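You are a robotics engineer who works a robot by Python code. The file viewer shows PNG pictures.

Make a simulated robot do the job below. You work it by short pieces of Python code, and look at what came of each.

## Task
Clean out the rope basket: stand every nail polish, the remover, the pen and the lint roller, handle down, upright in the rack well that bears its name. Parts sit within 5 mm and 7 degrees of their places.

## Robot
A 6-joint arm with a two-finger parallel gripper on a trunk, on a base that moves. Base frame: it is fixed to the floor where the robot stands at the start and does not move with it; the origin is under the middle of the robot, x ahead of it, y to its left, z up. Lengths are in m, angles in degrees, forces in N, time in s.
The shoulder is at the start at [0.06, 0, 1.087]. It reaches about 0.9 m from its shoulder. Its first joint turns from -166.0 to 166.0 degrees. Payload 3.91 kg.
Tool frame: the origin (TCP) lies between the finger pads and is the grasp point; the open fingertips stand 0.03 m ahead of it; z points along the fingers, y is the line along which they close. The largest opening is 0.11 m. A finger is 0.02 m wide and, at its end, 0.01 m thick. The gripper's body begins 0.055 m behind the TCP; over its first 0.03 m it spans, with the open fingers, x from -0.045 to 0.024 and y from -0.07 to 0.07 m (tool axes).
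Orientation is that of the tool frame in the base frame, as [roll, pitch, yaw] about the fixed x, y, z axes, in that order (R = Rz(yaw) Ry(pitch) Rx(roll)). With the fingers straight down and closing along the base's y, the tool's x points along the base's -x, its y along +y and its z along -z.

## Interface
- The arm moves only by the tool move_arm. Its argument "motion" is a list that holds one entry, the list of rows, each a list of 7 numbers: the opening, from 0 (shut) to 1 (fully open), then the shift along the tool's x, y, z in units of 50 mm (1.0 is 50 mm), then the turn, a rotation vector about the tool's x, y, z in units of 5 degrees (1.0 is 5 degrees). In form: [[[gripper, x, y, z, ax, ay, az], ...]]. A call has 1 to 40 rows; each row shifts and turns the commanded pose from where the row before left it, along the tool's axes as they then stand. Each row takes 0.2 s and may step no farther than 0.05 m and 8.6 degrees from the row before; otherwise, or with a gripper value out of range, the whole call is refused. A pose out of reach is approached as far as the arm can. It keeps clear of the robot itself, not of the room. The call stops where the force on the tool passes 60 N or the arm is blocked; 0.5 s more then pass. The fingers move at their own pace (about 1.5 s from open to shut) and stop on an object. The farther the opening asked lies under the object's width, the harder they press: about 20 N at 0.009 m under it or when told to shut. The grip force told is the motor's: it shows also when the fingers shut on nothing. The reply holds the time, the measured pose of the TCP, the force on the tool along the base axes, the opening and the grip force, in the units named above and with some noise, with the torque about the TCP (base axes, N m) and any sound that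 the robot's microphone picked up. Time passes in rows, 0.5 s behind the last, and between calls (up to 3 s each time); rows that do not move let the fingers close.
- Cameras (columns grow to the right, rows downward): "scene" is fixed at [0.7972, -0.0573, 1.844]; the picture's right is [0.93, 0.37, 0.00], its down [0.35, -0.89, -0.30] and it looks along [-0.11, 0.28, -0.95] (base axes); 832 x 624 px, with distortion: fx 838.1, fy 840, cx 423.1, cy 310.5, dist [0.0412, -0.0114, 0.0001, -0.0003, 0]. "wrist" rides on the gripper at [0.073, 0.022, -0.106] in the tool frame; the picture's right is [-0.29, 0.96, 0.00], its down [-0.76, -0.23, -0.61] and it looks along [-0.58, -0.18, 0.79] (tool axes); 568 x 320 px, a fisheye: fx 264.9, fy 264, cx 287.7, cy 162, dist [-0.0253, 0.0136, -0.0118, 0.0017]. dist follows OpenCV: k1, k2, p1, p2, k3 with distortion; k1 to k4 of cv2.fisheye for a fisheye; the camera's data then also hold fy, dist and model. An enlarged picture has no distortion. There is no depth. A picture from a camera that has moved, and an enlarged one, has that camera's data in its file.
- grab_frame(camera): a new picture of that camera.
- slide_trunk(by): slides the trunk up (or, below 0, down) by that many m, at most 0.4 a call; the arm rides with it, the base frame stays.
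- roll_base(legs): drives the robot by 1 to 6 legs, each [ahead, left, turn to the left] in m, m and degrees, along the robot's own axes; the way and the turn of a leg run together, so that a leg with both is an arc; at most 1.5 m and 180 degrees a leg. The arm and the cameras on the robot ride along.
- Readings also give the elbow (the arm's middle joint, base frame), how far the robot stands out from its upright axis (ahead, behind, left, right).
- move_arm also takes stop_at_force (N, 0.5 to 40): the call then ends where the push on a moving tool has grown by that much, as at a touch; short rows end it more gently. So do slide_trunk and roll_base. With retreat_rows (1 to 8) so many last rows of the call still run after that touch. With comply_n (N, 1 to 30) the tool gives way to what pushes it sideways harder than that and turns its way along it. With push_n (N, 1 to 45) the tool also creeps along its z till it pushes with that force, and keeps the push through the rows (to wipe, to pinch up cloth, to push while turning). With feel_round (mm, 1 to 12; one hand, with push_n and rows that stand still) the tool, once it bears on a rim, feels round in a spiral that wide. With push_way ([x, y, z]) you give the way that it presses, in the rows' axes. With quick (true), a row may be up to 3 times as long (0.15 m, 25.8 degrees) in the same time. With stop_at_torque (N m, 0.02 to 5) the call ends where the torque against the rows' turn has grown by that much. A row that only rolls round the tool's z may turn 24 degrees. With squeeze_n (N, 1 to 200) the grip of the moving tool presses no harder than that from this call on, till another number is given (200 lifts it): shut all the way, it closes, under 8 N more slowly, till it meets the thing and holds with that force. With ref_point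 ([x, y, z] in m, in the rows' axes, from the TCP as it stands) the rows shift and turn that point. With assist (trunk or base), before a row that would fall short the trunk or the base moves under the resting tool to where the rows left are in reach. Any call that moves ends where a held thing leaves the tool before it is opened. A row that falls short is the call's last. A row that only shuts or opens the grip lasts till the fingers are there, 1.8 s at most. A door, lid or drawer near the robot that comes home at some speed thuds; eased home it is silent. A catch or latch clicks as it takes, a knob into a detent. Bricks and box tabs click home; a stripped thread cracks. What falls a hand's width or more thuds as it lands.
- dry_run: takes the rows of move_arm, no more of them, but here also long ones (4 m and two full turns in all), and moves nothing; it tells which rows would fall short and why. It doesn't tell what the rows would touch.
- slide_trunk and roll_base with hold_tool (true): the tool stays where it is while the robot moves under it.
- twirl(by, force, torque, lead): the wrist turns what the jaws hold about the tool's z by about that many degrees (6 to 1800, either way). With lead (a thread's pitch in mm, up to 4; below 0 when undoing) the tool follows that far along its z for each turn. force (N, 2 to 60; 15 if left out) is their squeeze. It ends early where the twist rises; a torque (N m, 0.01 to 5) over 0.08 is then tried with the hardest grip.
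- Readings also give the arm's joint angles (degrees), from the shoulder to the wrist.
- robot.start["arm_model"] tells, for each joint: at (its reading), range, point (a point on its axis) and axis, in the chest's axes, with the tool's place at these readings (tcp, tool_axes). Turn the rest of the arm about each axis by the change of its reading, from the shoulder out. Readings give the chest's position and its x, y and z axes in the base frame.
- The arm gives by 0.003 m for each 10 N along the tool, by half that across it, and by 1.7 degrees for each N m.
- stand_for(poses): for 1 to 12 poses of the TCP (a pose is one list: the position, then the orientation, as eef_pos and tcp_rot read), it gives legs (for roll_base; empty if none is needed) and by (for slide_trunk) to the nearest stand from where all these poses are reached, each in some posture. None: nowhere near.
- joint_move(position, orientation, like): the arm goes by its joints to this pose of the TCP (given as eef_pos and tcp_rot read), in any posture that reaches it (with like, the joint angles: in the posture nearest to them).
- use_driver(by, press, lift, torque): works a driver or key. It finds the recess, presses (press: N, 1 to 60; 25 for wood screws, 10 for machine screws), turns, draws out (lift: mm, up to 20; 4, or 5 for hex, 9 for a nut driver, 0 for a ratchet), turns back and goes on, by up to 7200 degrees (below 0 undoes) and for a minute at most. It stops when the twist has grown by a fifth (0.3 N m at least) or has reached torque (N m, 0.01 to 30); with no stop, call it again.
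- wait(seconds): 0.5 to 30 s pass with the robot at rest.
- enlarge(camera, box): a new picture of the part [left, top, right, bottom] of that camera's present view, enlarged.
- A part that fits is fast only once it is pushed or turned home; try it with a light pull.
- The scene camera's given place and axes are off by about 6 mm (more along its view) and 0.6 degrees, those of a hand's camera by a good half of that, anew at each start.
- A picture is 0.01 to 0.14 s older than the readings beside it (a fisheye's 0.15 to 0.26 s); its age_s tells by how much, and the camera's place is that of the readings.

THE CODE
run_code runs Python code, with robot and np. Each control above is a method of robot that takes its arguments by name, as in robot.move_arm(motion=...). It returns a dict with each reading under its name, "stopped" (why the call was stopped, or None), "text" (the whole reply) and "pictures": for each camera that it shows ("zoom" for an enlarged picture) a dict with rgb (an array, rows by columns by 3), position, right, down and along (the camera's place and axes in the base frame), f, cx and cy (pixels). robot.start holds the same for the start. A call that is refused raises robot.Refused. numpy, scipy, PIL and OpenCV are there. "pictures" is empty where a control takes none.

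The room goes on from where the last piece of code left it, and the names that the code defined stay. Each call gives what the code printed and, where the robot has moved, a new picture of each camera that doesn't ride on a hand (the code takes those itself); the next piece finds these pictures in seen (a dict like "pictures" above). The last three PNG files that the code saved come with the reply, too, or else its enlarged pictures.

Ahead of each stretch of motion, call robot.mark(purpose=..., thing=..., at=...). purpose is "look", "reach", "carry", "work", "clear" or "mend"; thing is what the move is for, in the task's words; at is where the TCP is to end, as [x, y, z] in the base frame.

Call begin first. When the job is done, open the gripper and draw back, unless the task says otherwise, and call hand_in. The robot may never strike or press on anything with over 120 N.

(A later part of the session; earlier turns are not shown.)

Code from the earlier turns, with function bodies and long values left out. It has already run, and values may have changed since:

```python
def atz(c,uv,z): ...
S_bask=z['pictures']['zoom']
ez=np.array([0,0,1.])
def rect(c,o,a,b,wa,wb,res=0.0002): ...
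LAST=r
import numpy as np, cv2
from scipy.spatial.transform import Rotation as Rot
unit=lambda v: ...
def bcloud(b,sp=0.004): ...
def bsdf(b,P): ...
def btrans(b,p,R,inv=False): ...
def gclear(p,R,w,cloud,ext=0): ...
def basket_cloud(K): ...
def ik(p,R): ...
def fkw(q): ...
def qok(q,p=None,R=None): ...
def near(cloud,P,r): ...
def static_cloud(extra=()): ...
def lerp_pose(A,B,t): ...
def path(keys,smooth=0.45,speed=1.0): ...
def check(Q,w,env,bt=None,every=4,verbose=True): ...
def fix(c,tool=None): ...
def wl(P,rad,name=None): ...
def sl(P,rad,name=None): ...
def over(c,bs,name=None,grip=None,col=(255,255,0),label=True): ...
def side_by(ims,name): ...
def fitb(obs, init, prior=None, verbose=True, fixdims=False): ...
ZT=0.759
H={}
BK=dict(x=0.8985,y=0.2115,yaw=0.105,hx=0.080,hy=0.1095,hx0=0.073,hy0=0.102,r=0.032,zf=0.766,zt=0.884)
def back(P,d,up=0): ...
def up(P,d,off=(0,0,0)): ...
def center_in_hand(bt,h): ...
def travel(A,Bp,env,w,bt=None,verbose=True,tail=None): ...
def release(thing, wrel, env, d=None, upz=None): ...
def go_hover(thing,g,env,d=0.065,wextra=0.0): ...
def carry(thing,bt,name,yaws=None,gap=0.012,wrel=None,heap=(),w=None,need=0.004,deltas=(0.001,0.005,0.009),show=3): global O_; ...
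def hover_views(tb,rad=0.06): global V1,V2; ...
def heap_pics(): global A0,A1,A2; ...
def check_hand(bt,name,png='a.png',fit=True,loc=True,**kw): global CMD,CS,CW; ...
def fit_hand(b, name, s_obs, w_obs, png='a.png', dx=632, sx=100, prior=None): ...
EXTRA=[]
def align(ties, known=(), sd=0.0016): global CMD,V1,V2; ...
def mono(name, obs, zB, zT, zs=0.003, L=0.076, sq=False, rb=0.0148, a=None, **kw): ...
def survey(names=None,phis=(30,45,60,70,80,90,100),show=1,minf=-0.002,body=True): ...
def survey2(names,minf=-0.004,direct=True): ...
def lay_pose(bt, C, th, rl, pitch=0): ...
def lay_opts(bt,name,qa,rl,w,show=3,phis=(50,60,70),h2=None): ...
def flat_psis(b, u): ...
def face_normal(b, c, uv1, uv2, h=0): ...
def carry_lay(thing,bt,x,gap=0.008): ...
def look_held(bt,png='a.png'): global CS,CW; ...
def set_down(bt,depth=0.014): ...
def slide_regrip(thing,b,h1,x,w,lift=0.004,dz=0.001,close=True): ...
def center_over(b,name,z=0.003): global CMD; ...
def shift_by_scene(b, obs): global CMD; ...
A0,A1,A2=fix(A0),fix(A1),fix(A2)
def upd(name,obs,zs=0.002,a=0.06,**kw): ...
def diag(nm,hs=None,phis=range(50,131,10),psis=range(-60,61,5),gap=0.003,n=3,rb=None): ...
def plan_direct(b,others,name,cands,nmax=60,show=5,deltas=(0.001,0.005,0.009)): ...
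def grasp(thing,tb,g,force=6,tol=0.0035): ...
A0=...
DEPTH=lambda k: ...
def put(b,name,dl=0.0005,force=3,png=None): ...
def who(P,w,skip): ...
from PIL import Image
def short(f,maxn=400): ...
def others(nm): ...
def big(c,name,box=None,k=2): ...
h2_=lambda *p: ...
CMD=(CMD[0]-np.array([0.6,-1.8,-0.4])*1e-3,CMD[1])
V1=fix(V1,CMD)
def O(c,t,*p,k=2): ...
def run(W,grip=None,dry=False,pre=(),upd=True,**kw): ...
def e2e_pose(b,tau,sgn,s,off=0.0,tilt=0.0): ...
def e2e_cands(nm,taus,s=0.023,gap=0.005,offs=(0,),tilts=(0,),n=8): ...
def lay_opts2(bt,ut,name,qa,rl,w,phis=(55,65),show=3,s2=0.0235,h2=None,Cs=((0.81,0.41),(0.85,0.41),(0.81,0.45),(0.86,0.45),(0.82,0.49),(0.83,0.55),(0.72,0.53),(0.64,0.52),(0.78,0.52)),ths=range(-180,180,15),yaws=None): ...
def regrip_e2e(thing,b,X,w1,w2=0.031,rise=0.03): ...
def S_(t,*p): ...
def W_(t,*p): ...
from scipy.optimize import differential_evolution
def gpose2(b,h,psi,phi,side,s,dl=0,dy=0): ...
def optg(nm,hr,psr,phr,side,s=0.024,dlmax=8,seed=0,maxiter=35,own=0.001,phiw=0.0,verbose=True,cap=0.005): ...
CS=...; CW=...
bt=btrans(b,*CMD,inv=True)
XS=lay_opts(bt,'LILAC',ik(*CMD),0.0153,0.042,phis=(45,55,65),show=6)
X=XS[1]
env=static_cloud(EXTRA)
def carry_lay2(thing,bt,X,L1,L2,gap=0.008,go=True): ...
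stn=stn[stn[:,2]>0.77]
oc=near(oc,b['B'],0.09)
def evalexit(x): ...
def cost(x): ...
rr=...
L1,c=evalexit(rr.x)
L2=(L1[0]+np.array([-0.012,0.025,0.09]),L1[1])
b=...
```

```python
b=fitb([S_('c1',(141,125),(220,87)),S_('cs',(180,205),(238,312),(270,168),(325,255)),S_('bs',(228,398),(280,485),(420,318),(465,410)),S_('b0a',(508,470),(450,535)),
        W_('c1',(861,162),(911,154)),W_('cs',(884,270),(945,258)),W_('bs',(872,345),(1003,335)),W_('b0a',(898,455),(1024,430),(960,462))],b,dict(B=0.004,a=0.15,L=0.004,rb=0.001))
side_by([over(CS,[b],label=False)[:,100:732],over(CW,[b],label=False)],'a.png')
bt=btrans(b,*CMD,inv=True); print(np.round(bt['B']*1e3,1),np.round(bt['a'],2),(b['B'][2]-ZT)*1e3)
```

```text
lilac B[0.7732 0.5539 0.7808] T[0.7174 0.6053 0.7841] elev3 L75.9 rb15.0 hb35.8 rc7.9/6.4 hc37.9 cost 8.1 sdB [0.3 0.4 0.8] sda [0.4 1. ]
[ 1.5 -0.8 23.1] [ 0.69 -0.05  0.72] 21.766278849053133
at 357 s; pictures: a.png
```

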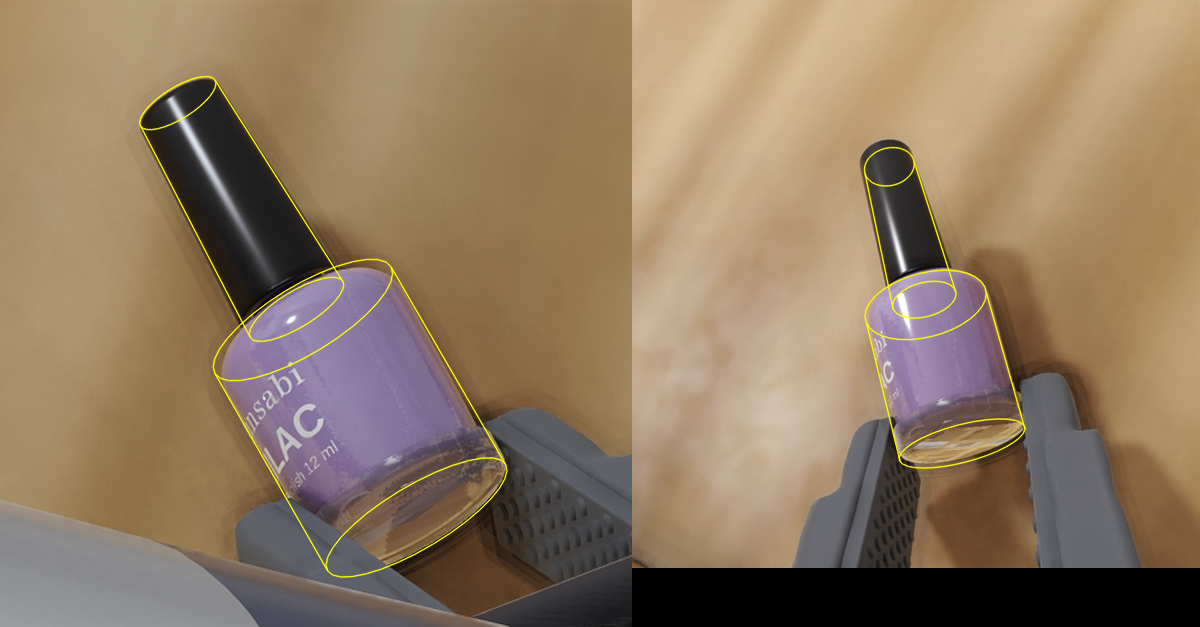

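```python
X['h2']=0.061
b=set_down(bt)
a=b['a'].copy(); a[2]=0; b=dict(b,a=unit(a))
ok,b=slide_regrip('LILAC nail polish',b,0.004,X,0.042)
M=b['B']+b['a']*0.04
CS=sl(M,0.048); CW=wl(M,0.058)
side_by([over(CS,[b],label=False,grip=(CMD[0],CMD[1],0.042))[:,100:732],over(CW,[b],label=False)],'a.png')
```

```text
t 358.2 stop: stopped in row 4: the force on the tool changed by as much as was asked; the commanded pose now lies on the row's line, as far along as the tool got | p [0.7871, 0.5428, 0.7878] F [-0.5, 0.7, 0.4] w 0.0299 gf 19.5 q [-22, 94, 21, 44, 89, 57] cz 1.0873
    stopped in row 4: the force on the tool changed by as much as was asked; the commanded pose now lies on the row's line, as far along as the tool got
   !! dev mm [0.4 1.3 6.7] deg [-0.02  0.01 -0.04]
axis over table 14.43482881419067 17.775563639060522 tips 1.2372281849021283
clear finger 15.0@0.00 body 15.0@0.00 held 15.0@0.00 arm 44.2@0.00 badq 0
lowest tip 2.867849549018729 start 1.2272597490846238
dry 12 every row is in reach
t 361.5 stop: None | p [0.7211, 0.6022, 0.7951] F [0.0, 0.8, 0.6] w 0.0417 gf 0.1 q [-52, 77, 49, -29, 60, 110] cz 1.0868
    dev mm [-0.2 -1.   0.2] deg [0.16 0.03 0.23]
at 362 s; pictures: scene, a.png
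```

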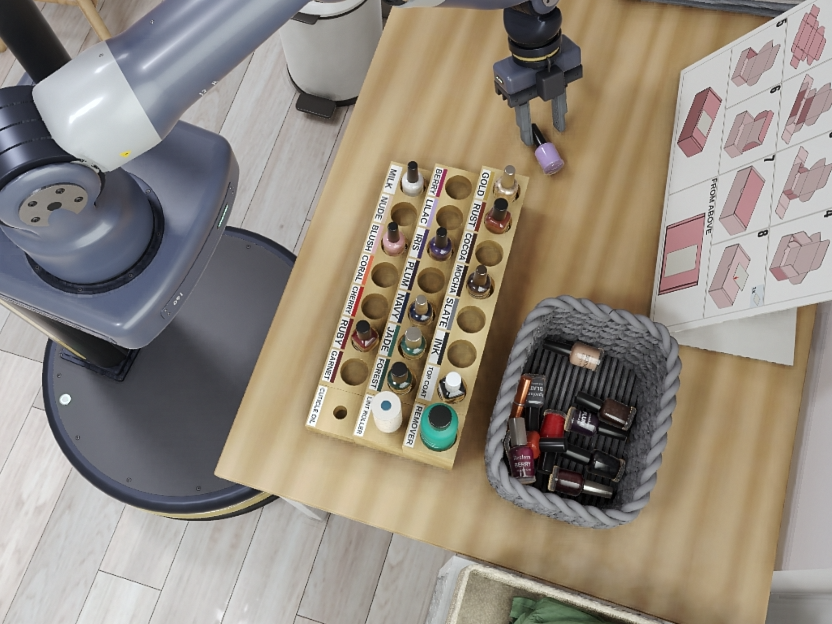

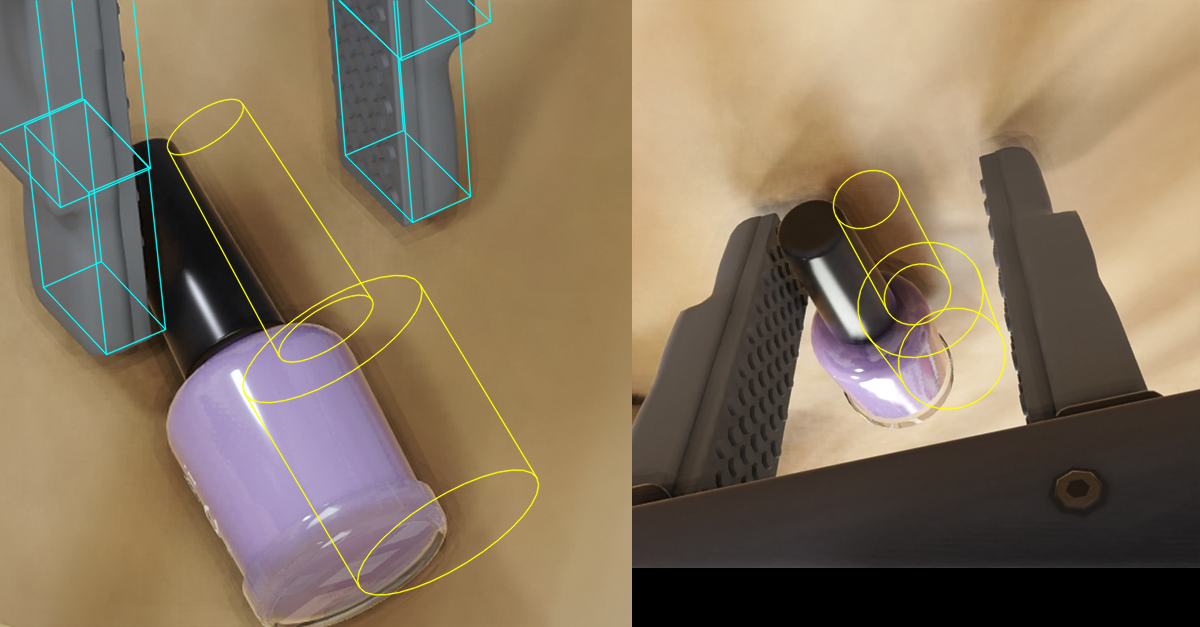

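```python
b2=fitb([W_('c1a',(779,232),(840,220),(812,200),(805,260)),W_('b0a',(900,428),(952,385)),S_('b0a',(445,530),(300,626),(380,597)),S_('bs',(175,460),(385,400)),S_('cs',(200,195),(265,300))],b,dict(z=(ZT+0.0155,0.002),L=0.001,a=0.1,B=0.02))
off=btrans(b2,*CMD,inv=True); Mh=off['B']+off['a']*0.06; print(np.round(Mh*1e3,1),np.round(off['a'],2))
P=(CMD[0]+CMD[1][:,1]*Mh[1]*0.75,CMD[1])
run([P,P,P],0.0,upd=False)
bt=center_in_hand(btrans(b2,*CMD,inv=True),0.06)
if 0.011<LAST['width']<0.018:
    carry('LILAC nail polish',bt,'LILAC',gap=0.010,yaws=(-45,5),lift=up(CMD,0.07))
    b=check_hand(bt,'LILAC',fit=False)
    heap_pics()
```

```text
lilac B[0.7626 0.544  0.7756] T[0.7116 0.5947 0.774 ] elev-1 L71.9 rb15.5 hb35.9 rc7.3/6.5 hc37.8 cost 6.8 sdB [0.4 0.5 0.5] sda [0.8 1.2]
[ -0.5 -13.5  22.9] [ 0.91  0.04 -0.4 ]
t 362.2 stop: None | p [0.7128, 0.5956, 0.7948] F [-0.8, -1.2, 0.3] w 0.0148 gf 20.2 q [-52, 75, 52, -29, 58, 111] cz 1.0868
    mean force: [-0.06, -0.22, 0.0]
    dev mm [-1.3  0.  -0.8] deg [0.13 0.16 0.2 ]
yaw0 dl1 df13.7 db15.0 wd0.27 q[-52, 61, 120, -128, 67, 0] sc10.3
yaw-7 dl1 df13.8 db15.0 wd0.29 q[-55, 61, 116, -116, 65, -3] sc10.2
yaw-15 dl1 df14.3 db15.0 wd0.32 q[-57, 61, 112, -104, 64, -8] sc10.1
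rows 30 clear finger 15.0@0.00 body 15.0@0.00 held 9.2@1.00 arm 142.4@1.00 badq 0
dry 30 every row is in reach
t 369.1 stop: None | p [0.6368, 0.3987, 0.8994] F [0.6, 0.3, 0.1] w 0.014 gf 19.5 q [-52, 55, 122, -127, 64, -3] cz 1.0868
    dev mm [-0.1 -1.2 -0.1] deg [-0.16  0.21  0.05]
labels 6 cost 0.9 hand-cmd [-2.5 -0.1  0.4] hand-meas [-2.5 -0.1  0.4] sd [0.4 0.3 0.5]
foot off well [-2.9 -1.5 10.2] lean 0.3
at 369 s; pictures: scene, a.png, b.png, c.png
```

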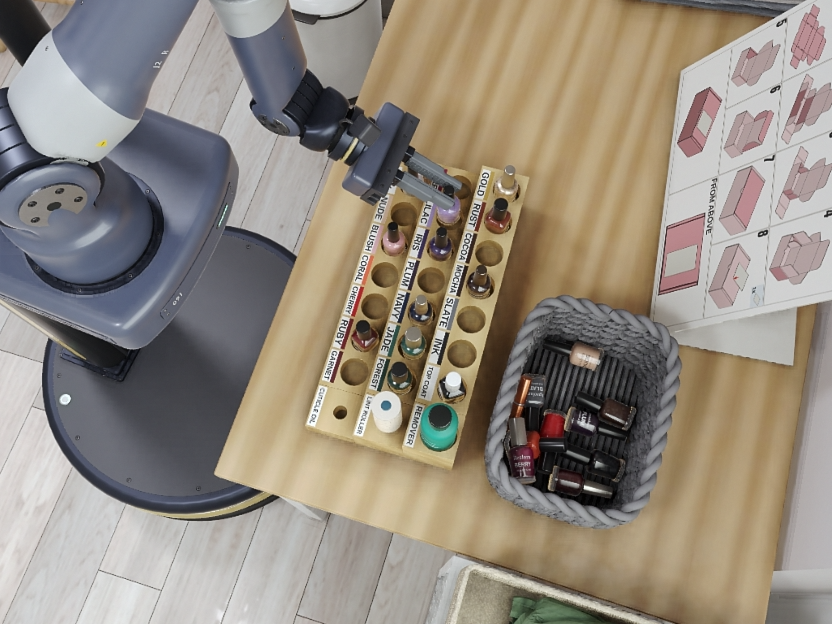

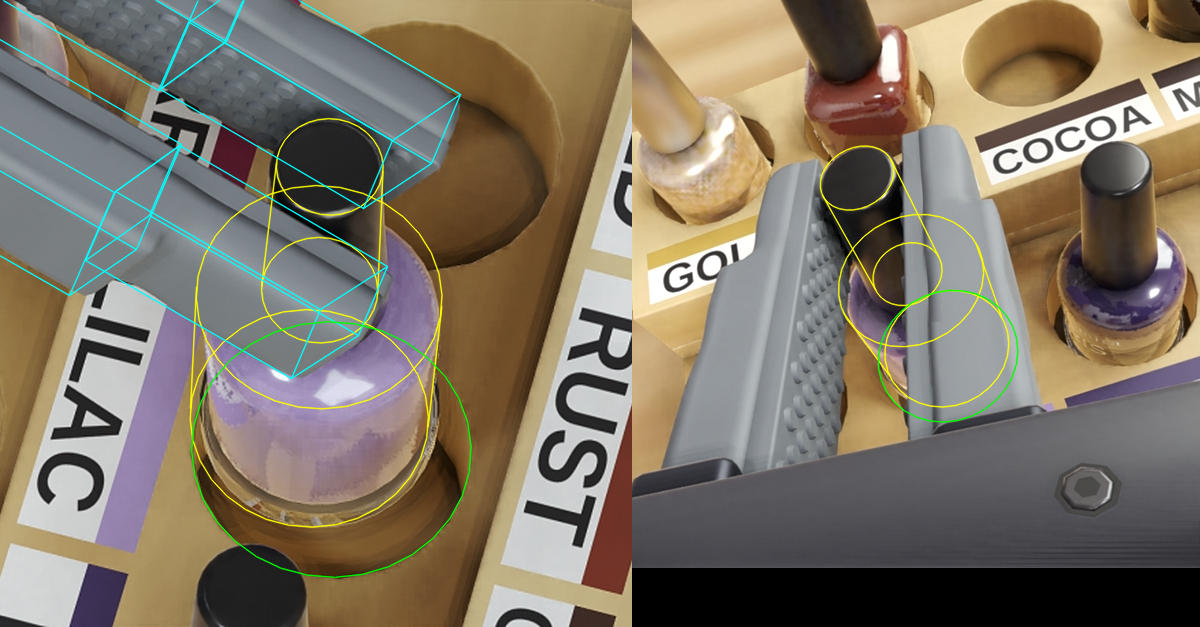

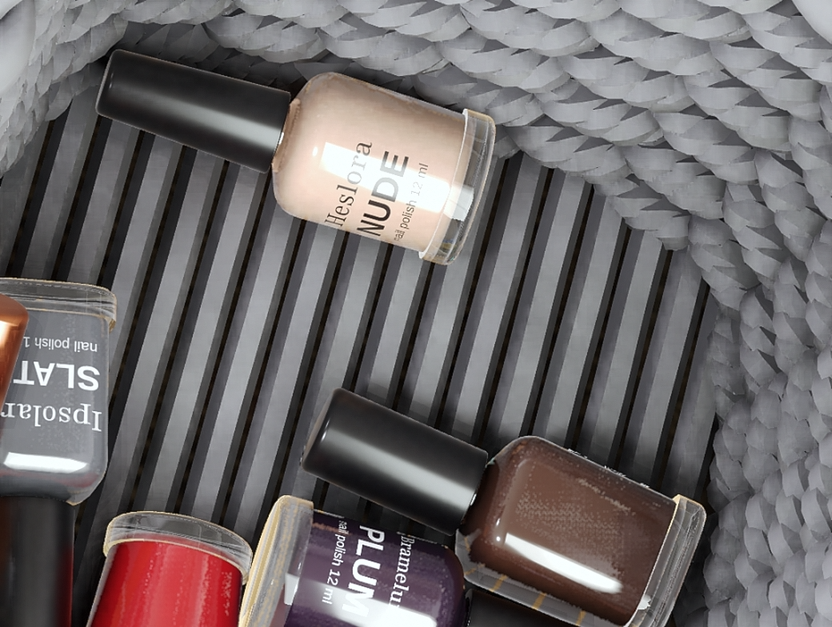

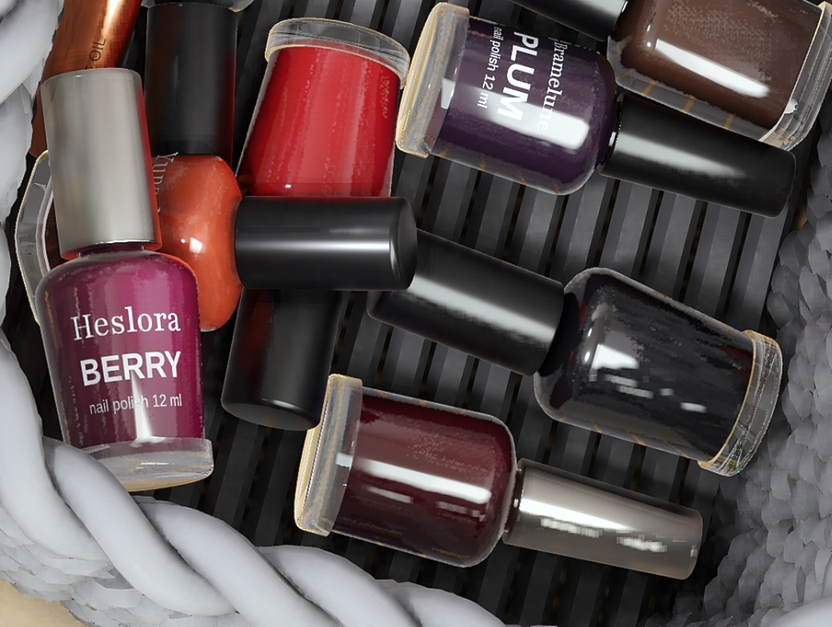

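```python
b=fit_hand(dict(b,L=0.073,B=b['B']-b['a']*0.001),'LILAC',[('c1a',(329,119),(383,166),(275,166),(329,215)),('b0a',(320,527),(240,496),(398,495),(438,420),(196,420)),('bs',(440,320),(205,340))],
   [('c1a',(821,186),(895,170),(862,146),(852,210)),('bs',(848,305),(882,368))],prior=dict(rb=0.0005,L=0.001))
r=put(b,'LILAC',dl=0.0005,png='b.png')
# basket shift from rim features
import cv2
def gray(c): return cv2.cvtColor(c['rgb'],cv2.COLOR_RGB2GRAY).astype('f4')
print(S_bask['rgb'].shape,A0['rgb'].shape,S_bask['f'],A0['f'])
side_by([S_bask['rgb'],A0['rgb']],'c.png')
```

```text
lilac B[0.656  0.3983 0.8285] T[0.6553 0.3976 0.9012] elev89 L72.7 rb15.2 hb35.9 rc7.3/6.5 hc37.8 cost 6.5 sdB [0.4 0.4 1. ] sda [0.4 0.4]
foot off well [-1.9 -0.8  9.4] lean 0.8
t 371.2 stop: None | p [0.6383, 0.3992, 0.8719] F [0.4, 0.2, -0.5] w 0.014 gf 19.9 q [-52, 60, 120, -128, 65, 0] cz 1.0868
    dev mm [ 1.4 -0.7 -0.7] deg [ 0.24 -0.12 -0.04]
foot [  0.    0.  -17.5]
(627, 832, 3) (627, 832, 3) 2113.6 2693.4
at 371 s; pictures: scene, a.png, b.png, c.png
```

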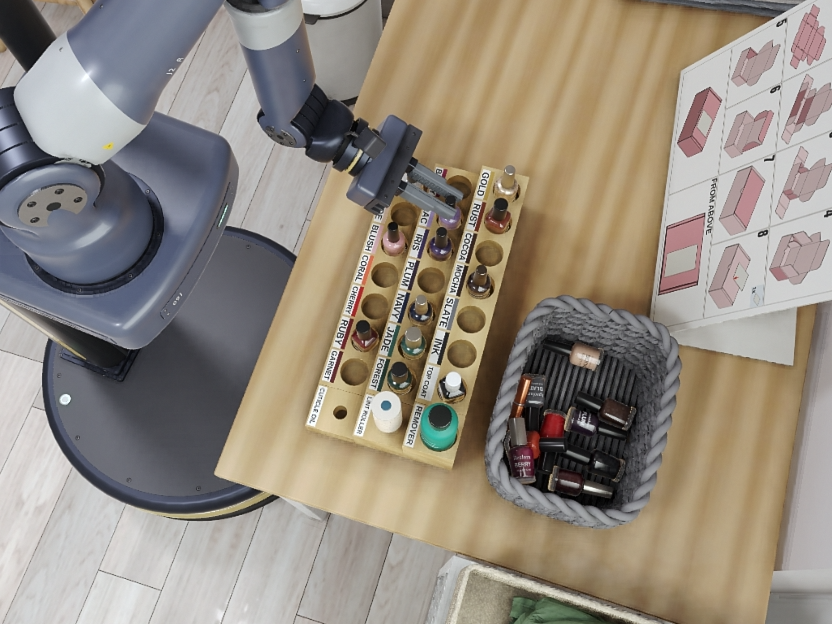

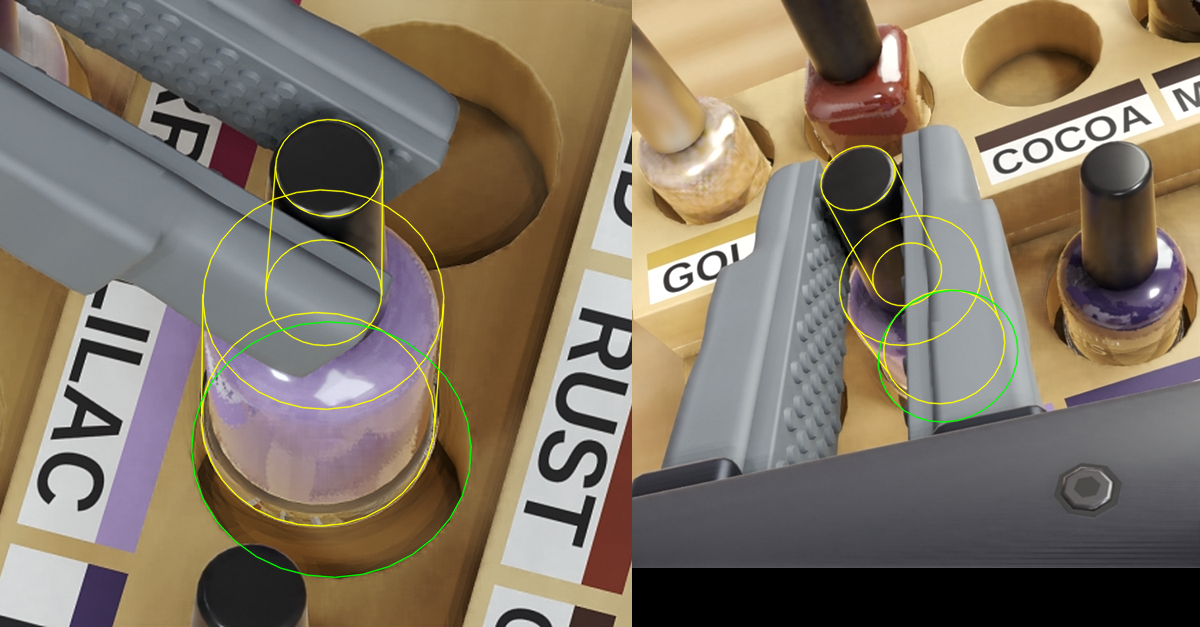

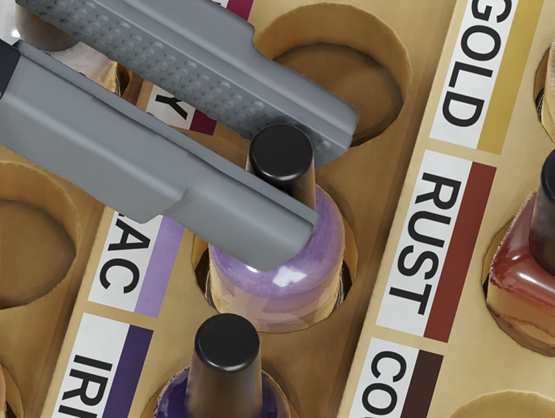

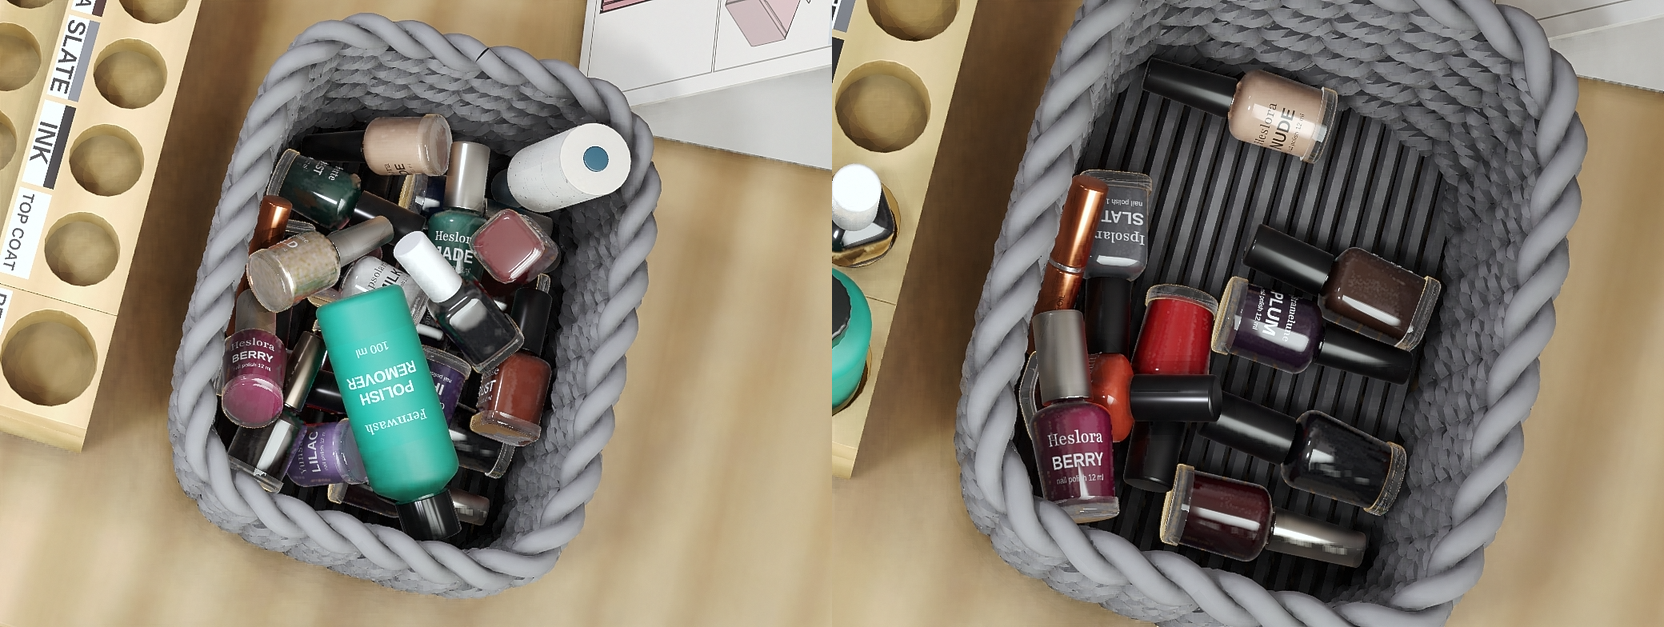

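```python
print(short(rect)); print(short(basket_cloud)[:600]); print(short(static_cloud)); print(short(heap_pics))
Sb=sl(np.array([0.8995,0.2115,0.885]),0.16)
def plane_img(c,z,x0=0.78,y0=0.06,n=(480,600),res=0.0005):
    xs=x0+np.arange(n[0])*res; ys=y0+np.arange(n[1])*res
    XX,YY=np.meshgrid(xs,ys); P=np.stack([XX,YY,np.full_like(XX,z)],-1)-np.array(c['position'])
    d=P@np.array(c['along']); u=c['cx']+c['f']*(P@np.array(c['right']))/d; v=c['cy']+c['f']*(P@np.array(c['down']))/d
    return cv2.remap(gray(c),u.astype('f4'),v.astype('f4'),cv2.INTER_LINEAR),XX,YY
def basket_shift(c):
    I0,XX,YY=plane_img(fix(S_bask),0.885); I1,_,_=plane_img(c,0.885)
    B0=dict(x=0.8995,y=0.2115,yaw=0.105)
    lx=(XX-B0['x'])*np.cos(.105)+(YY-B0['y'])*np.sin(.105); ly=-(XX-B0['x'])*np.sin(.105)+(YY-B0['y'])*np.cos(.105)
    qx=np.abs(lx)-(0.081-0.032); qy=np.abs(ly)-(0.1095-0.032); sd=np.hypot(np.maximum(qx,0),np.maximum(qy,0))+np.minimum(np.maximum(qx,qy),0)-0.032
    m=((sd>0.001)&(sd<0.014)&~((lx>0.02)&(ly>0.04))).astype('u1')*255
    Wm=np.eye(2,3,dtype='f4')
    cc,Wm=cv2.findTransformECC(I1,I0,Wm,cv2.MOTION_EUCLIDEAN,(3,200,1e-6),m,5)
    Wi=cv2.invertAffineTransform(Wm)
    c0=np.array([(B0['x']-0.78)/0.0005,(B0['y']-0.06)/0.0005,1]); c1=Wi@c0
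    return cc,(c1-c0[:2])*0.0005,np.arctan2(Wi[1,0],Wi[0,0])
print(basket_shift(Sb))
```

```text
np .arange + NULL|self wa neg wa 1e-09 + res () =>ua; np .arange + NULL|self wb neg wb 1e-09 + res () =>ub; np .meshgrid + NULL|self () unpack2 =>A, Bm; (Ellipsis, None) [] a * + Bm (Ellipsis, None) [] b * + =>P; 'position' [] - camR + NULL c () @ =>q; c .get + NULL|self 'model' () IF proj + NULL .reshape + NULL|self -1 3 () () .reshape + NULL|self A .shape (2,) + () =>uv; np .stack + NULL|self c 'f' [] q (Ellipsis, 0) [] * q (Ellipsis, 2) [] / c 'cx' [] + c 'f' [] q (Ellipsis, 1) [] * q (Ellipsis, 2) [] / c 'cy' [] + -1 () =>uv; cv2 .remap + NULL|self c 'rgb' [] uv (Ellipsis, 0) [] .astype + NULL|self 'f4' () uv (Ellipsis, 1) [] .astype + NULL|self 'f4' () cv2 .INTER_CUBIC () RET
np .array np .cos K 'yaw' [] () np .sin K 'yaw' [] () 0 () =>a; np .array a 1 [] neg a 0 [] 0 () =>b; =>out; K a b out <code> =>add; np .arange K 'zf' [] K 'zt' [] 0.004 - 0.007 () FOR =>z; z K 'zf' [] - K 'zt' [] K 'zf' [] - / =>t, add; K 'hx0' [] K 'hx' [] K 'hx0' [] - t * + K 'hy0' [] K 'hy' [] K 'hy0' [] - t * + K 'r' [] z 0.007 () ((0, -0.006), (0.003, -0.001), (0.009, 0), (0.015, -0.002), (0.019, -0.008), (0.018, -0.02), (0.016, -0.04), (0.014, -0.06), (0.012, -0.08)) FOR unpack2 =>o, dz; add K 'hx' [] o + K 'hy' [] o + K 'r' [] o + K 'zt' [] dz + dz -0.01 bool(>) IF 0.005 0.01 () np .vs
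np .vstack + NULL|self basket_cloud + NULL BK () rack_cloud + NULL () sheet_cloud + NULL () PLACED .values + NULL|self () FOR =>b; bcloud + NULL b () =>b; + extra FOR =>b; bcloud + NULL b () =>b; + () .astype + NULL|self 'f4' () RET =>b; =>b;
sl + NULL (0.9, 0.21, 0.8) 0.125 () =>A0; sl + NULL (0.903, 0.265, 0.8) 0.062 'b.png' () =>A1; sl + NULL (0.905, 0.162, 0.8) 0.062 'c.png' () =>A2;
(0.958907434341144, array([-0.0013, -0.0005]), np.float32(-0.013489927))
at 371 s; pictures: 724_zoom.png
```

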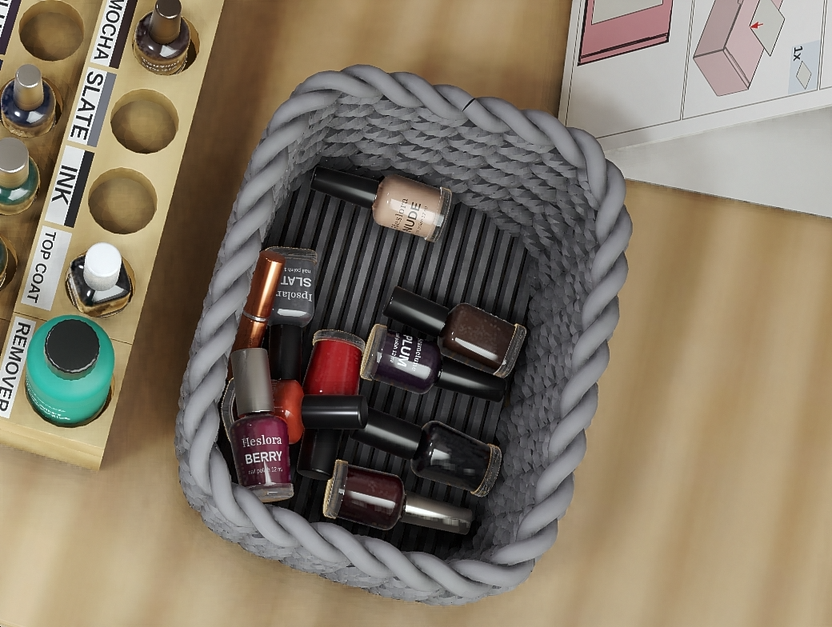

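```python
BK.update(x=0.8995-0.0013,y=0.2115-0.0005,yaw=0.105-0.0135)
upd('nude',[(A1,'b0',(492,115),(450,264)),(A1,'c0',(291,92),(270,172)),(A1,'c1',(113,50),(97,113))],zs=0.0005,a=0.02)
upd('cocoa',[(A1,'c1',(337,389),(302,469)),(A1,'c0',(488,453),(456,534))],zs=0.0005,a=0.1)
upd('ink',[(A2,'c0',(565,282),(540,375)),(A2,'cs',(430,233),(380,320)),(A2,'b0',(782,345),(735,475))],zs=0.0005,a=0.1)
upd('garnet',[(A2,'c1',(703,511),(690,579)),(A2,'c0',(522,460),(504,543)),(A2,'b0',(333,378),(298,528))],zs=0.0005)
H['garnet']['sq']=False
upd('plum',[(A2,'c1',(795,152),(778,216)),(A2,'c0',(622,93),(602,175)),(A2,'b0',(438,3),(398,150))],zs=0.0005)
upd('cherry',[(A2,'b0',(267,35),(409,68)),(A2,'bs',(245,160),(390,180)),(A2,'c1',(222,398),(319,414)),(A2,'cs',(240,305),(340,305))],zs=0.0005,L=0.003)
upd('coral',[(A2,'c1',(411,198),(409,289)),(A2,'c0',(241,196),(238,288))],zs=0.002,a=0.15)
upd('berry',[(A2,'c1',(42,78),(140,74)),(A2,'c0',(62,254),(162,249)),(A2,'bs',(200,330),(205,420),(42,330),(60,420)),(A2,'b0a',(212,470),(150,490))],zs=0.002,a=0.06)
Sp=sl(np.array([0.84,0.20,0.80]),0.065)
Image.fromarray(Sp['rgb']).save('a.png'); over(Sp,list(H.values()),'b.png')
```

```text
nude B[0.9072 0.2992 0.7804] T[0.8321 0.2933 0.7807] elev0 L75.3 rb15.4 hb38.0 rc8.2/6.5 hc39.1 cost 0.2 sdB [0.7 0.5 0.6] sda [0.6 1.1]
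cocoa B[0.9684 0.2395 0.7793] T[0.8942 0.2413 0.7821] elev2 L74.2 rb14.8 hb36.0 rc8.5/8.5 hc42.4 cost 0.4 sdB [1.5 1.5 1.9] sda [2.1 5.8]
ink B[0.9758 0.1729 0.7798] T[0.9007 0.1719 0.7806] elev1 L75.1 rb14.8 hb36.0 rc9.4/9.7 hc42.6 cost 0.6 sdB [0.9 0.7 1.8] sda [1.3 5.5]
garnet B[0.8976 0.1327 0.78  ] T[0.9723 0.1433 0.7798] elev-0 L75.5 rb14.8 hb36.0 rc8.2/6.7 hc39.2 cost 0.1 sdB [0.7 0.5 1.1] sda [0.7 3.1]
plum B[0.8925 0.2108 0.7802] T[0.9678 0.2174 0.7793] elev-1 L75.6 rb15.2 hb36.0 rc8.4/6.6 hc39.9 cost 0.1 sdB [0.8 0.5 1.1] sda [0.9 3. ]
cherry B[0.8765 0.2097 0.78  ] T[0.8864 0.1382 0.7801] elev0 L72.2 rb14.3 hb36.0 rc9.5/9.5 hc41.0 cost 1.4 sdB [0.4 0.9 1.2] sda [0.6 3.3]
coral B[0.8306 0.1486 0.795 ] T[0.8981 0.1707 0.8157] elev16 L74.1 rb16.2 hb36.0 rc8.8/8.6 hc41.4 cost 0.5 sdB [2.  1.7 3.3] sda [2.3 8.6]
berry B[0.8637 0.1076 0.8283] T[0.8303 0.1768 0.8245] elev-3 L76.9 rb14.1 hb38.1 rc9.4/9.3 hc43.0 cost 4.7 sdB [0.8 0.5 2.1] sda [0.9 2.3]
at 371 s; pictures: a.png, b.png
```

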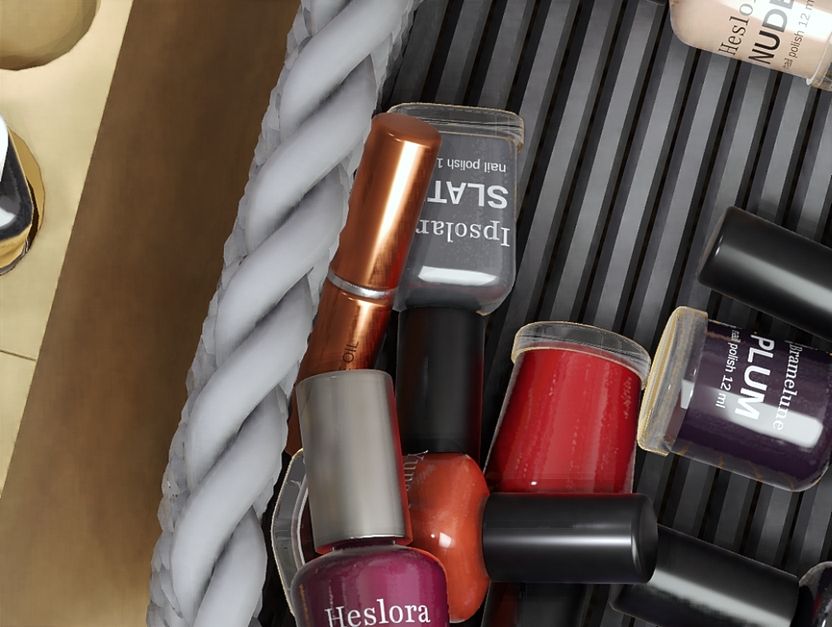

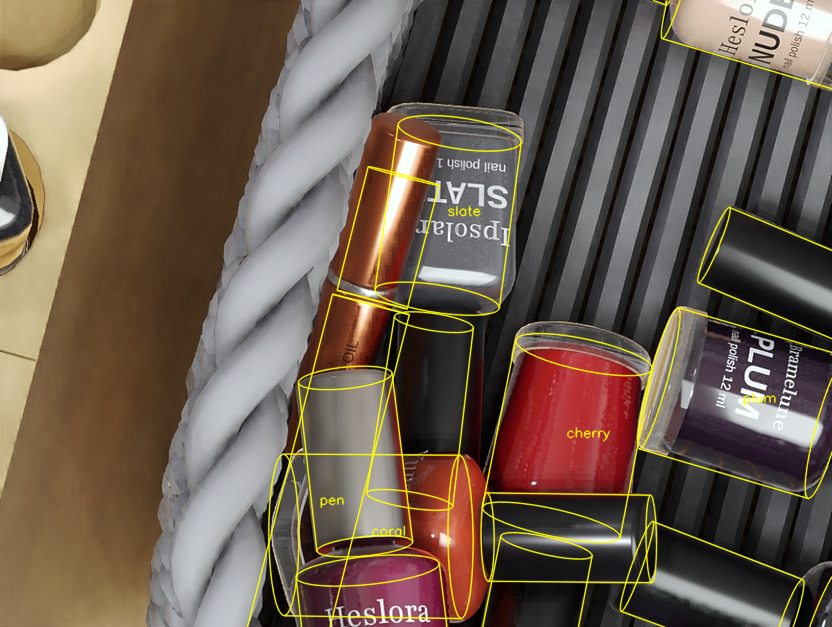

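```python
H['slate']=mono('slate',[(Sp,'b0',(390,118),(524,128)),(Sp,'c0',(398,312),(484,317)),(Sp,'cs',(397,400),(481,440)),(Sp,'c1',(396,470),(480,475))],0.779,0.779,zs=0.001,a=0.03,sq=True,L=0.074)
e=np.radians(40); T=atz(Sp,(406,130),0.826); a0=np.array([-0.06,np.cos(e),np.sin(e)]); a0=unit(a0)
pen=dict(H['pen'],B=T-a0*0.09,a=a0,L=0.09,hb=0.052,hc=0.053,rb=0.0072,rc=0.0072,rc2=0.0072)
pen=fitb([(Sp,'c1a',(372,125),(440,137),(400,113),(410,146)),(Sp,'cs',(345,220),(415,225)),(Sp,'c0a',(330,277),(394,295),(360,293)),(Sp,'bs',(305,370),(375,365),(288,440))],pen,dict(L=0.001,hb=0.0001,z=(0.788,0.003),a=0.3,hc=0.006))
H['pen']=pen
over(Sp,list(H.values()),'b.png')
for side in (1,-1):
    optg('berry',(0.047,0.07),(-60,10),(40,120),side)
    optg('berry',(0.008,0.03),(-60,10),(40,130),side)
    optg('pen',(0.07,0.088),(-100,0),(20,100),side)
    optg('coral',(0.048,0.072),(-50,55),(45,90),side)
```

```text
slate B[0.8355 0.2469 0.779 ] T[0.8562 0.1754 0.7789] elev-0 L74.4 rb14.8 hb38.0 rc8.9/8.7 hc41.3 cost 1.5 sdB [0.6 0.9 1.1] sda [0.6 1.7]
pen B[0.8332 0.1595 0.7713] T[0.8246 0.228  0.829 ] elev40 L89.9 rb6.7 hb52.0 rc7.1/7.1 hc55.0 cost 1.2 sdB [0.5 2.7 3.2] sda [0.4 3.1]
berry h51 psi-5 phi108 side1 dl0 dy-4.9 w27.0 | oth -0.5 wall -0.7 body 12.1 own -0.7 floor 49.8 [   7.   70.   49.   10.   73. -126.] {'coral': -0.5}
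berry h18 psi-44 phi73 side1 dl0 dy-0.5 w35.3 | oth 3.3 wall 3.1 body 10.7 own 3.2 floor 36.3 [  -6.   92.   14.  -34.  108. -116.] {'coral': 3.3}
pen h80 psi-41 phi59 side1 dl-1 dy-0.2 w26.0 | oth 9.8 wall -3.2 body 15.0 own 5.6 floor 38.4 [  -4.   86.   22.   -1.  106. -119.] {}
coral h66 psi14 phi74 side1 dl-0 dy-0.4 w29.4 | oth 7.7 wall 15.0 body 15.0 own 5.6 floor 36.8 [ -4.  69.  54. -16.  55.  -2.] {'cherry': 7.7}
berry h52 psi-5 phi110 side-1 dl0 dy4.7 w26.6 | oth -0.6 wall -0.8 body 10.0 own -0.8 floor 49.8 [ 7. 71. 48. 12. 75. 53.] {'coral': -0.6}
berry h19 psi-43 phi74 side-1 dl-1 dy1.1 w36.3 | oth 3.0 wall 3.0 body 9.7 own 2.8 floor 35.8 [ -6.  92.  13. -33. 108.  65.] {'coral': 3.0}
pen h76 psi-56 phi47 side-1 dl4 dy0.0 w26.9 | oth 6.2 wall -2.9 body 8.0 own 5.6 floor 34.4 [ -9.  88.  19. -13. 109.  50.] {'slate': 6.2}
coral h65 psi-2 phi71 side-1 dl-0 dy-0.2 w28.1 | oth 13.7 wall 15.0 body 8.7 own 5.2 floor 40.8 [  2.  72.  46.   1.  65. 158.] {}
at 371 s; pictures: b.png
```

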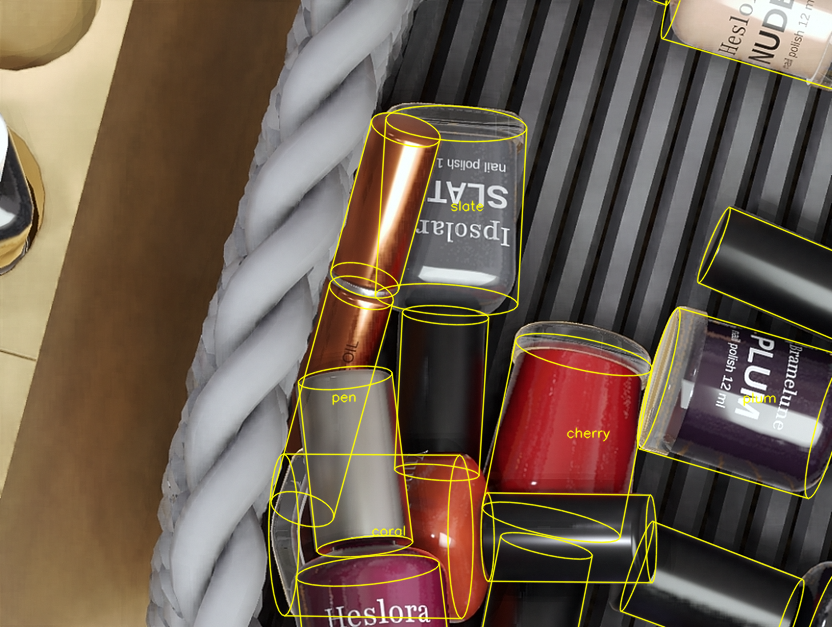

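```python
tb=H['berry']
G=[optg('berry',(0.012,0.028),(-41,-15),(60,110),side,s=0.023,dlmax=2) for side in (1,-1)]
g=G[1]
bt=center_in_hand(btrans(tb,g['p'],g['R'],inv=True),g['h'])
XS=lay_opts(bt,'BERRY',g['q'],0.0153,0.04,phis=(45,55,65))
```

```text
berry h19 psi-41 phi65 side1 dl0 dy0.1 w32.9 | oth 2.4 wall 2.4 body 15.0 own 2.3 floor 36.9 [  -8.   86.   28.  -38.   97. -109.] {'coral': 2.4}
berry h17 psi-37 phi84 side-1 dl0 dy0.3 w33.0 | oth 5.2 wall 2.1 body 15.0 own 2.1 floor 39.6 [ -2.  89.  15. -22. 106.  65.] {'coral': 5.2}
lay 11.7 (0.86, 0.45) 120 [-27.  79.  40.  -7.  61.  90.] phi2 65 [-38.  82.  37. -27.  67. 109.] yaw0 dl1 df15.0 db15.0 wd0.31 q[-58, 59, 114, -119, 62, -6] sc12.5
lay 11.7 (0.85, 0.4) 105 [-23.  75.  48.  -7.  58. 101.] phi2 65 [-34.  82.  37. -25.  71. 119.] yaw0 dl1 df15.0 db15.0 wd0.31 q[-58, 59, 114, -119, 62, -6] sc12.5
lay 11.6 (0.86, 0.45) 105 [-27.  80.  37.  -6.  64. 104.] phi2 65 [-37.  90.  19. -23.  81. 117.] yaw0 dl1 df15.0 db15.0 wd0.31 q[-58, 59, 114, -119, 62, -6] sc12.5
at 371 s; pictures: none, as the robot has not moved
```

```python
release('LILAC nail polish',0.024,static_cloud())
go_hover('BERRY nail polish',g,static_cloud(list(H.values())),d=0.05)
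hover_views(tb,0.055)
over(V1,[H[k] for k in('berry','coral','pen','slate','cherry')],'b.png',grip=(g['p'],g['R'],g['w']),label=False)
big(V1,'c.png')
```

```text
draw back (0.0, 0.045) [ 5.1  5.3  7.  14.2 15. ]
t 372.9 stop: None | p [0.6387, 0.3977, 0.9176] F [0.4, 0.0, -0.9] w 0.024 gf 0.0 q [-52, 51, 122, -125, 61, -6] cz 1.0868
    dev mm [ 2.1 -1.4  0.1] deg [ 0.22 -0.06 -0.  ]
Traceback (most recent call last):
  File "code179", line 2, in <module>
    go_hover('BERRY nail polish',g,static_cloud(list(H.values())),d=0.05)
    ~~~~~~~~^^^^^^^^^^^^^^^^^^^^^^^^^^^^^^^^^^^^^^^^^^^^^^^^^^^^^^^^^^^^^
TypeError: unsupported operand type(s) for -: 'NoneType' and 'float'
at 373 s; pictures: scene
```

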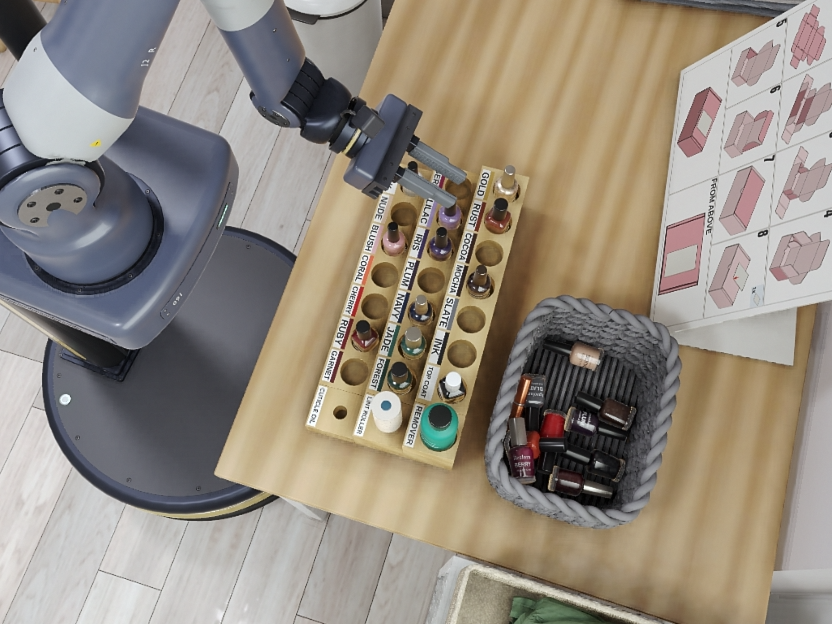

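```python
for phi in (62,68,74,84):
  for psi in (-41,-37,-33):
    p,R=gpose2(tb,0.019,psi,phi,-1,0.023,0,0)
    d,c=who((p,R),0.033,'berry')
    print(phi,psi,d,c,[None if ik(*back((p,R),x)) is None else np.round(ik(*back((p,R),x))[[2,4]]).tolist() for x in (0,0.03,0.045)])
print(short(travel))
```

```text
62 -41 {'coral': 1.8} [2.1 3. ] [[31.0, 95.0], [26.0, 99.0], [23.0, 101.0]]
62 -37 {'coral': 2.9} [0.5 4.3] [[36.0, 90.0], [33.0, 94.0], [31.0, 96.0]]
62 -33 {'coral': 3.8} [0.7 5.6] [[41.0, 85.0], [39.0, 88.0], [37.0, 90.0]]
68 -41 {'coral': 2.6} [2.2 8.9] [[25.0, 99.0], [19.0, 104.0], [15.0, 107.0]]
68 -37 {'coral': 3.2} [1.3 9.6] [[31.0, 93.0], [27.0, 98.0], [24.0, 100.0]]
68 -33 {'coral': 3.9} [ 0.7 12.6] [[37.0, 88.0], [34.0, 92.0], [32.0, 94.0]]
74 -41 {'coral': 2.9} [ 1.7 15. ] [[19.0, 104.0], [9.0, 110.0], [2.0, 115.0]]
74 -37 {'coral': 3.4} [ 1.8 15. ] [[26.0, 98.0], [20.0, 103.0], [16.0, 105.0]]
74 -33 {'coral': 3.9} [ 0.7 15. ] [[32.0, 91.0], [28.0, 96.0], [26.0, 98.0]]
84 -41 {'coral': 3.2} [ 1.5 11.1] [[2.0, 115.0], None, None]
84 -37 {'coral': 3.4} [ 1.7 15. ] [[15.0, 106.0], [3.0, 114.0], None]
84 -33 {'coral': 3.6} [ 0.6 15. ] [[24.0, 99.0], [17.0, 105.0], [12.0, 108.0]]
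None =>best; ik + NULL A () ik + NULL Bp () =>qb, qa; ('m', 'j') FOR =>mode; (None, 0.0, 0.025, 0.05, 0.08, 0.11, 0.15) FOR =>hv; ((0.5, 0.5), (0.3, 0.3), (0.7, 0.7), (0.1, 0.15), (0.3, 0.6), (0.7, 0.4)) FOR unpack2 =>rot_t, pt; hv IF rot_t 0.5 bool(!=) IF mode + =>keys; fkw + NULL qa - rot_t * + () 1 [] =>Rm, A; 0 [] Bp 0 [] A 0 [] - pt * + =>pm; max + NULL A 0 [] 2 [] Bp 0 [] 2 [] () hv + pm 2 []=; ik + NULL pm Rm () IF A pm + =>keys; tail IF ('l',) + + =>keys; path + NULL IF 0.8 0.5 ('smooth',) () unpack2 =>W; =>Q; check + NULL Q int + NULL len + NULL Q () 0.05 * () int + NULL len + NULL Q () 0.97 * () BINARY_SLICE bt 8 False ('every', 'verbose') () unpack2 =>wr; =>bad; min + NULL min + NULL wr () 0.013 () 1000 * bad 5 * - len + NULL W () 0.25 * - =>sc; best IF sc best 0 [] bool(>) IF sc W Q =>best; min + NULL wr () 0.013 bool(>=) IFT bad IF verbose IF print + NULL 'rows' len + NULL best 1 [] () ' ' ('end',) () check + NULL best 2 [] bt () best 1 [] best 2 [] RET AssertionError IF
at 373 s; pictures: none, as the robot has not moved
```

```python
p,R=gpose2(tb,0.019,-38,69,-1,0.023,0,0)
g=dict(p=p,R=R,w=0.0335,r=0.0142,h=0.019,psi=-38,phi=69,side=-1,s=0.023,q=ik(p,R))
go_hover('BERRY nail polish',g,static_cloud(list(H.values())),d=0.045)
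hover_views(tb,0.055)
over(V1,[H[k] for k in('berry','coral','pen','slate','cherry')],'b.png',grip=(g['p'],g['R'],g['w']),label=False)
big(V1,'c.png')
```

```text
rows 28 clear finger 14.8@1.00 body 7.0@1.00 held 15.0@0.00 arm 81.5@1.00 badq 0
dry 28 every row is in reach
t 379.0 stop: None | p [0.8797, 0.1662, 0.8766] F [-0.4, -0.9, 0.3] w 0.0332 gf 0.0 q [-9, 85, 21, -34, 102, 68] cz 1.0876
    dev mm [ 1.5 -0.3  0. ] deg [0.33 0.02 0.19]
at 379 s; pictures: scene, a.png, b.png, c.png
```

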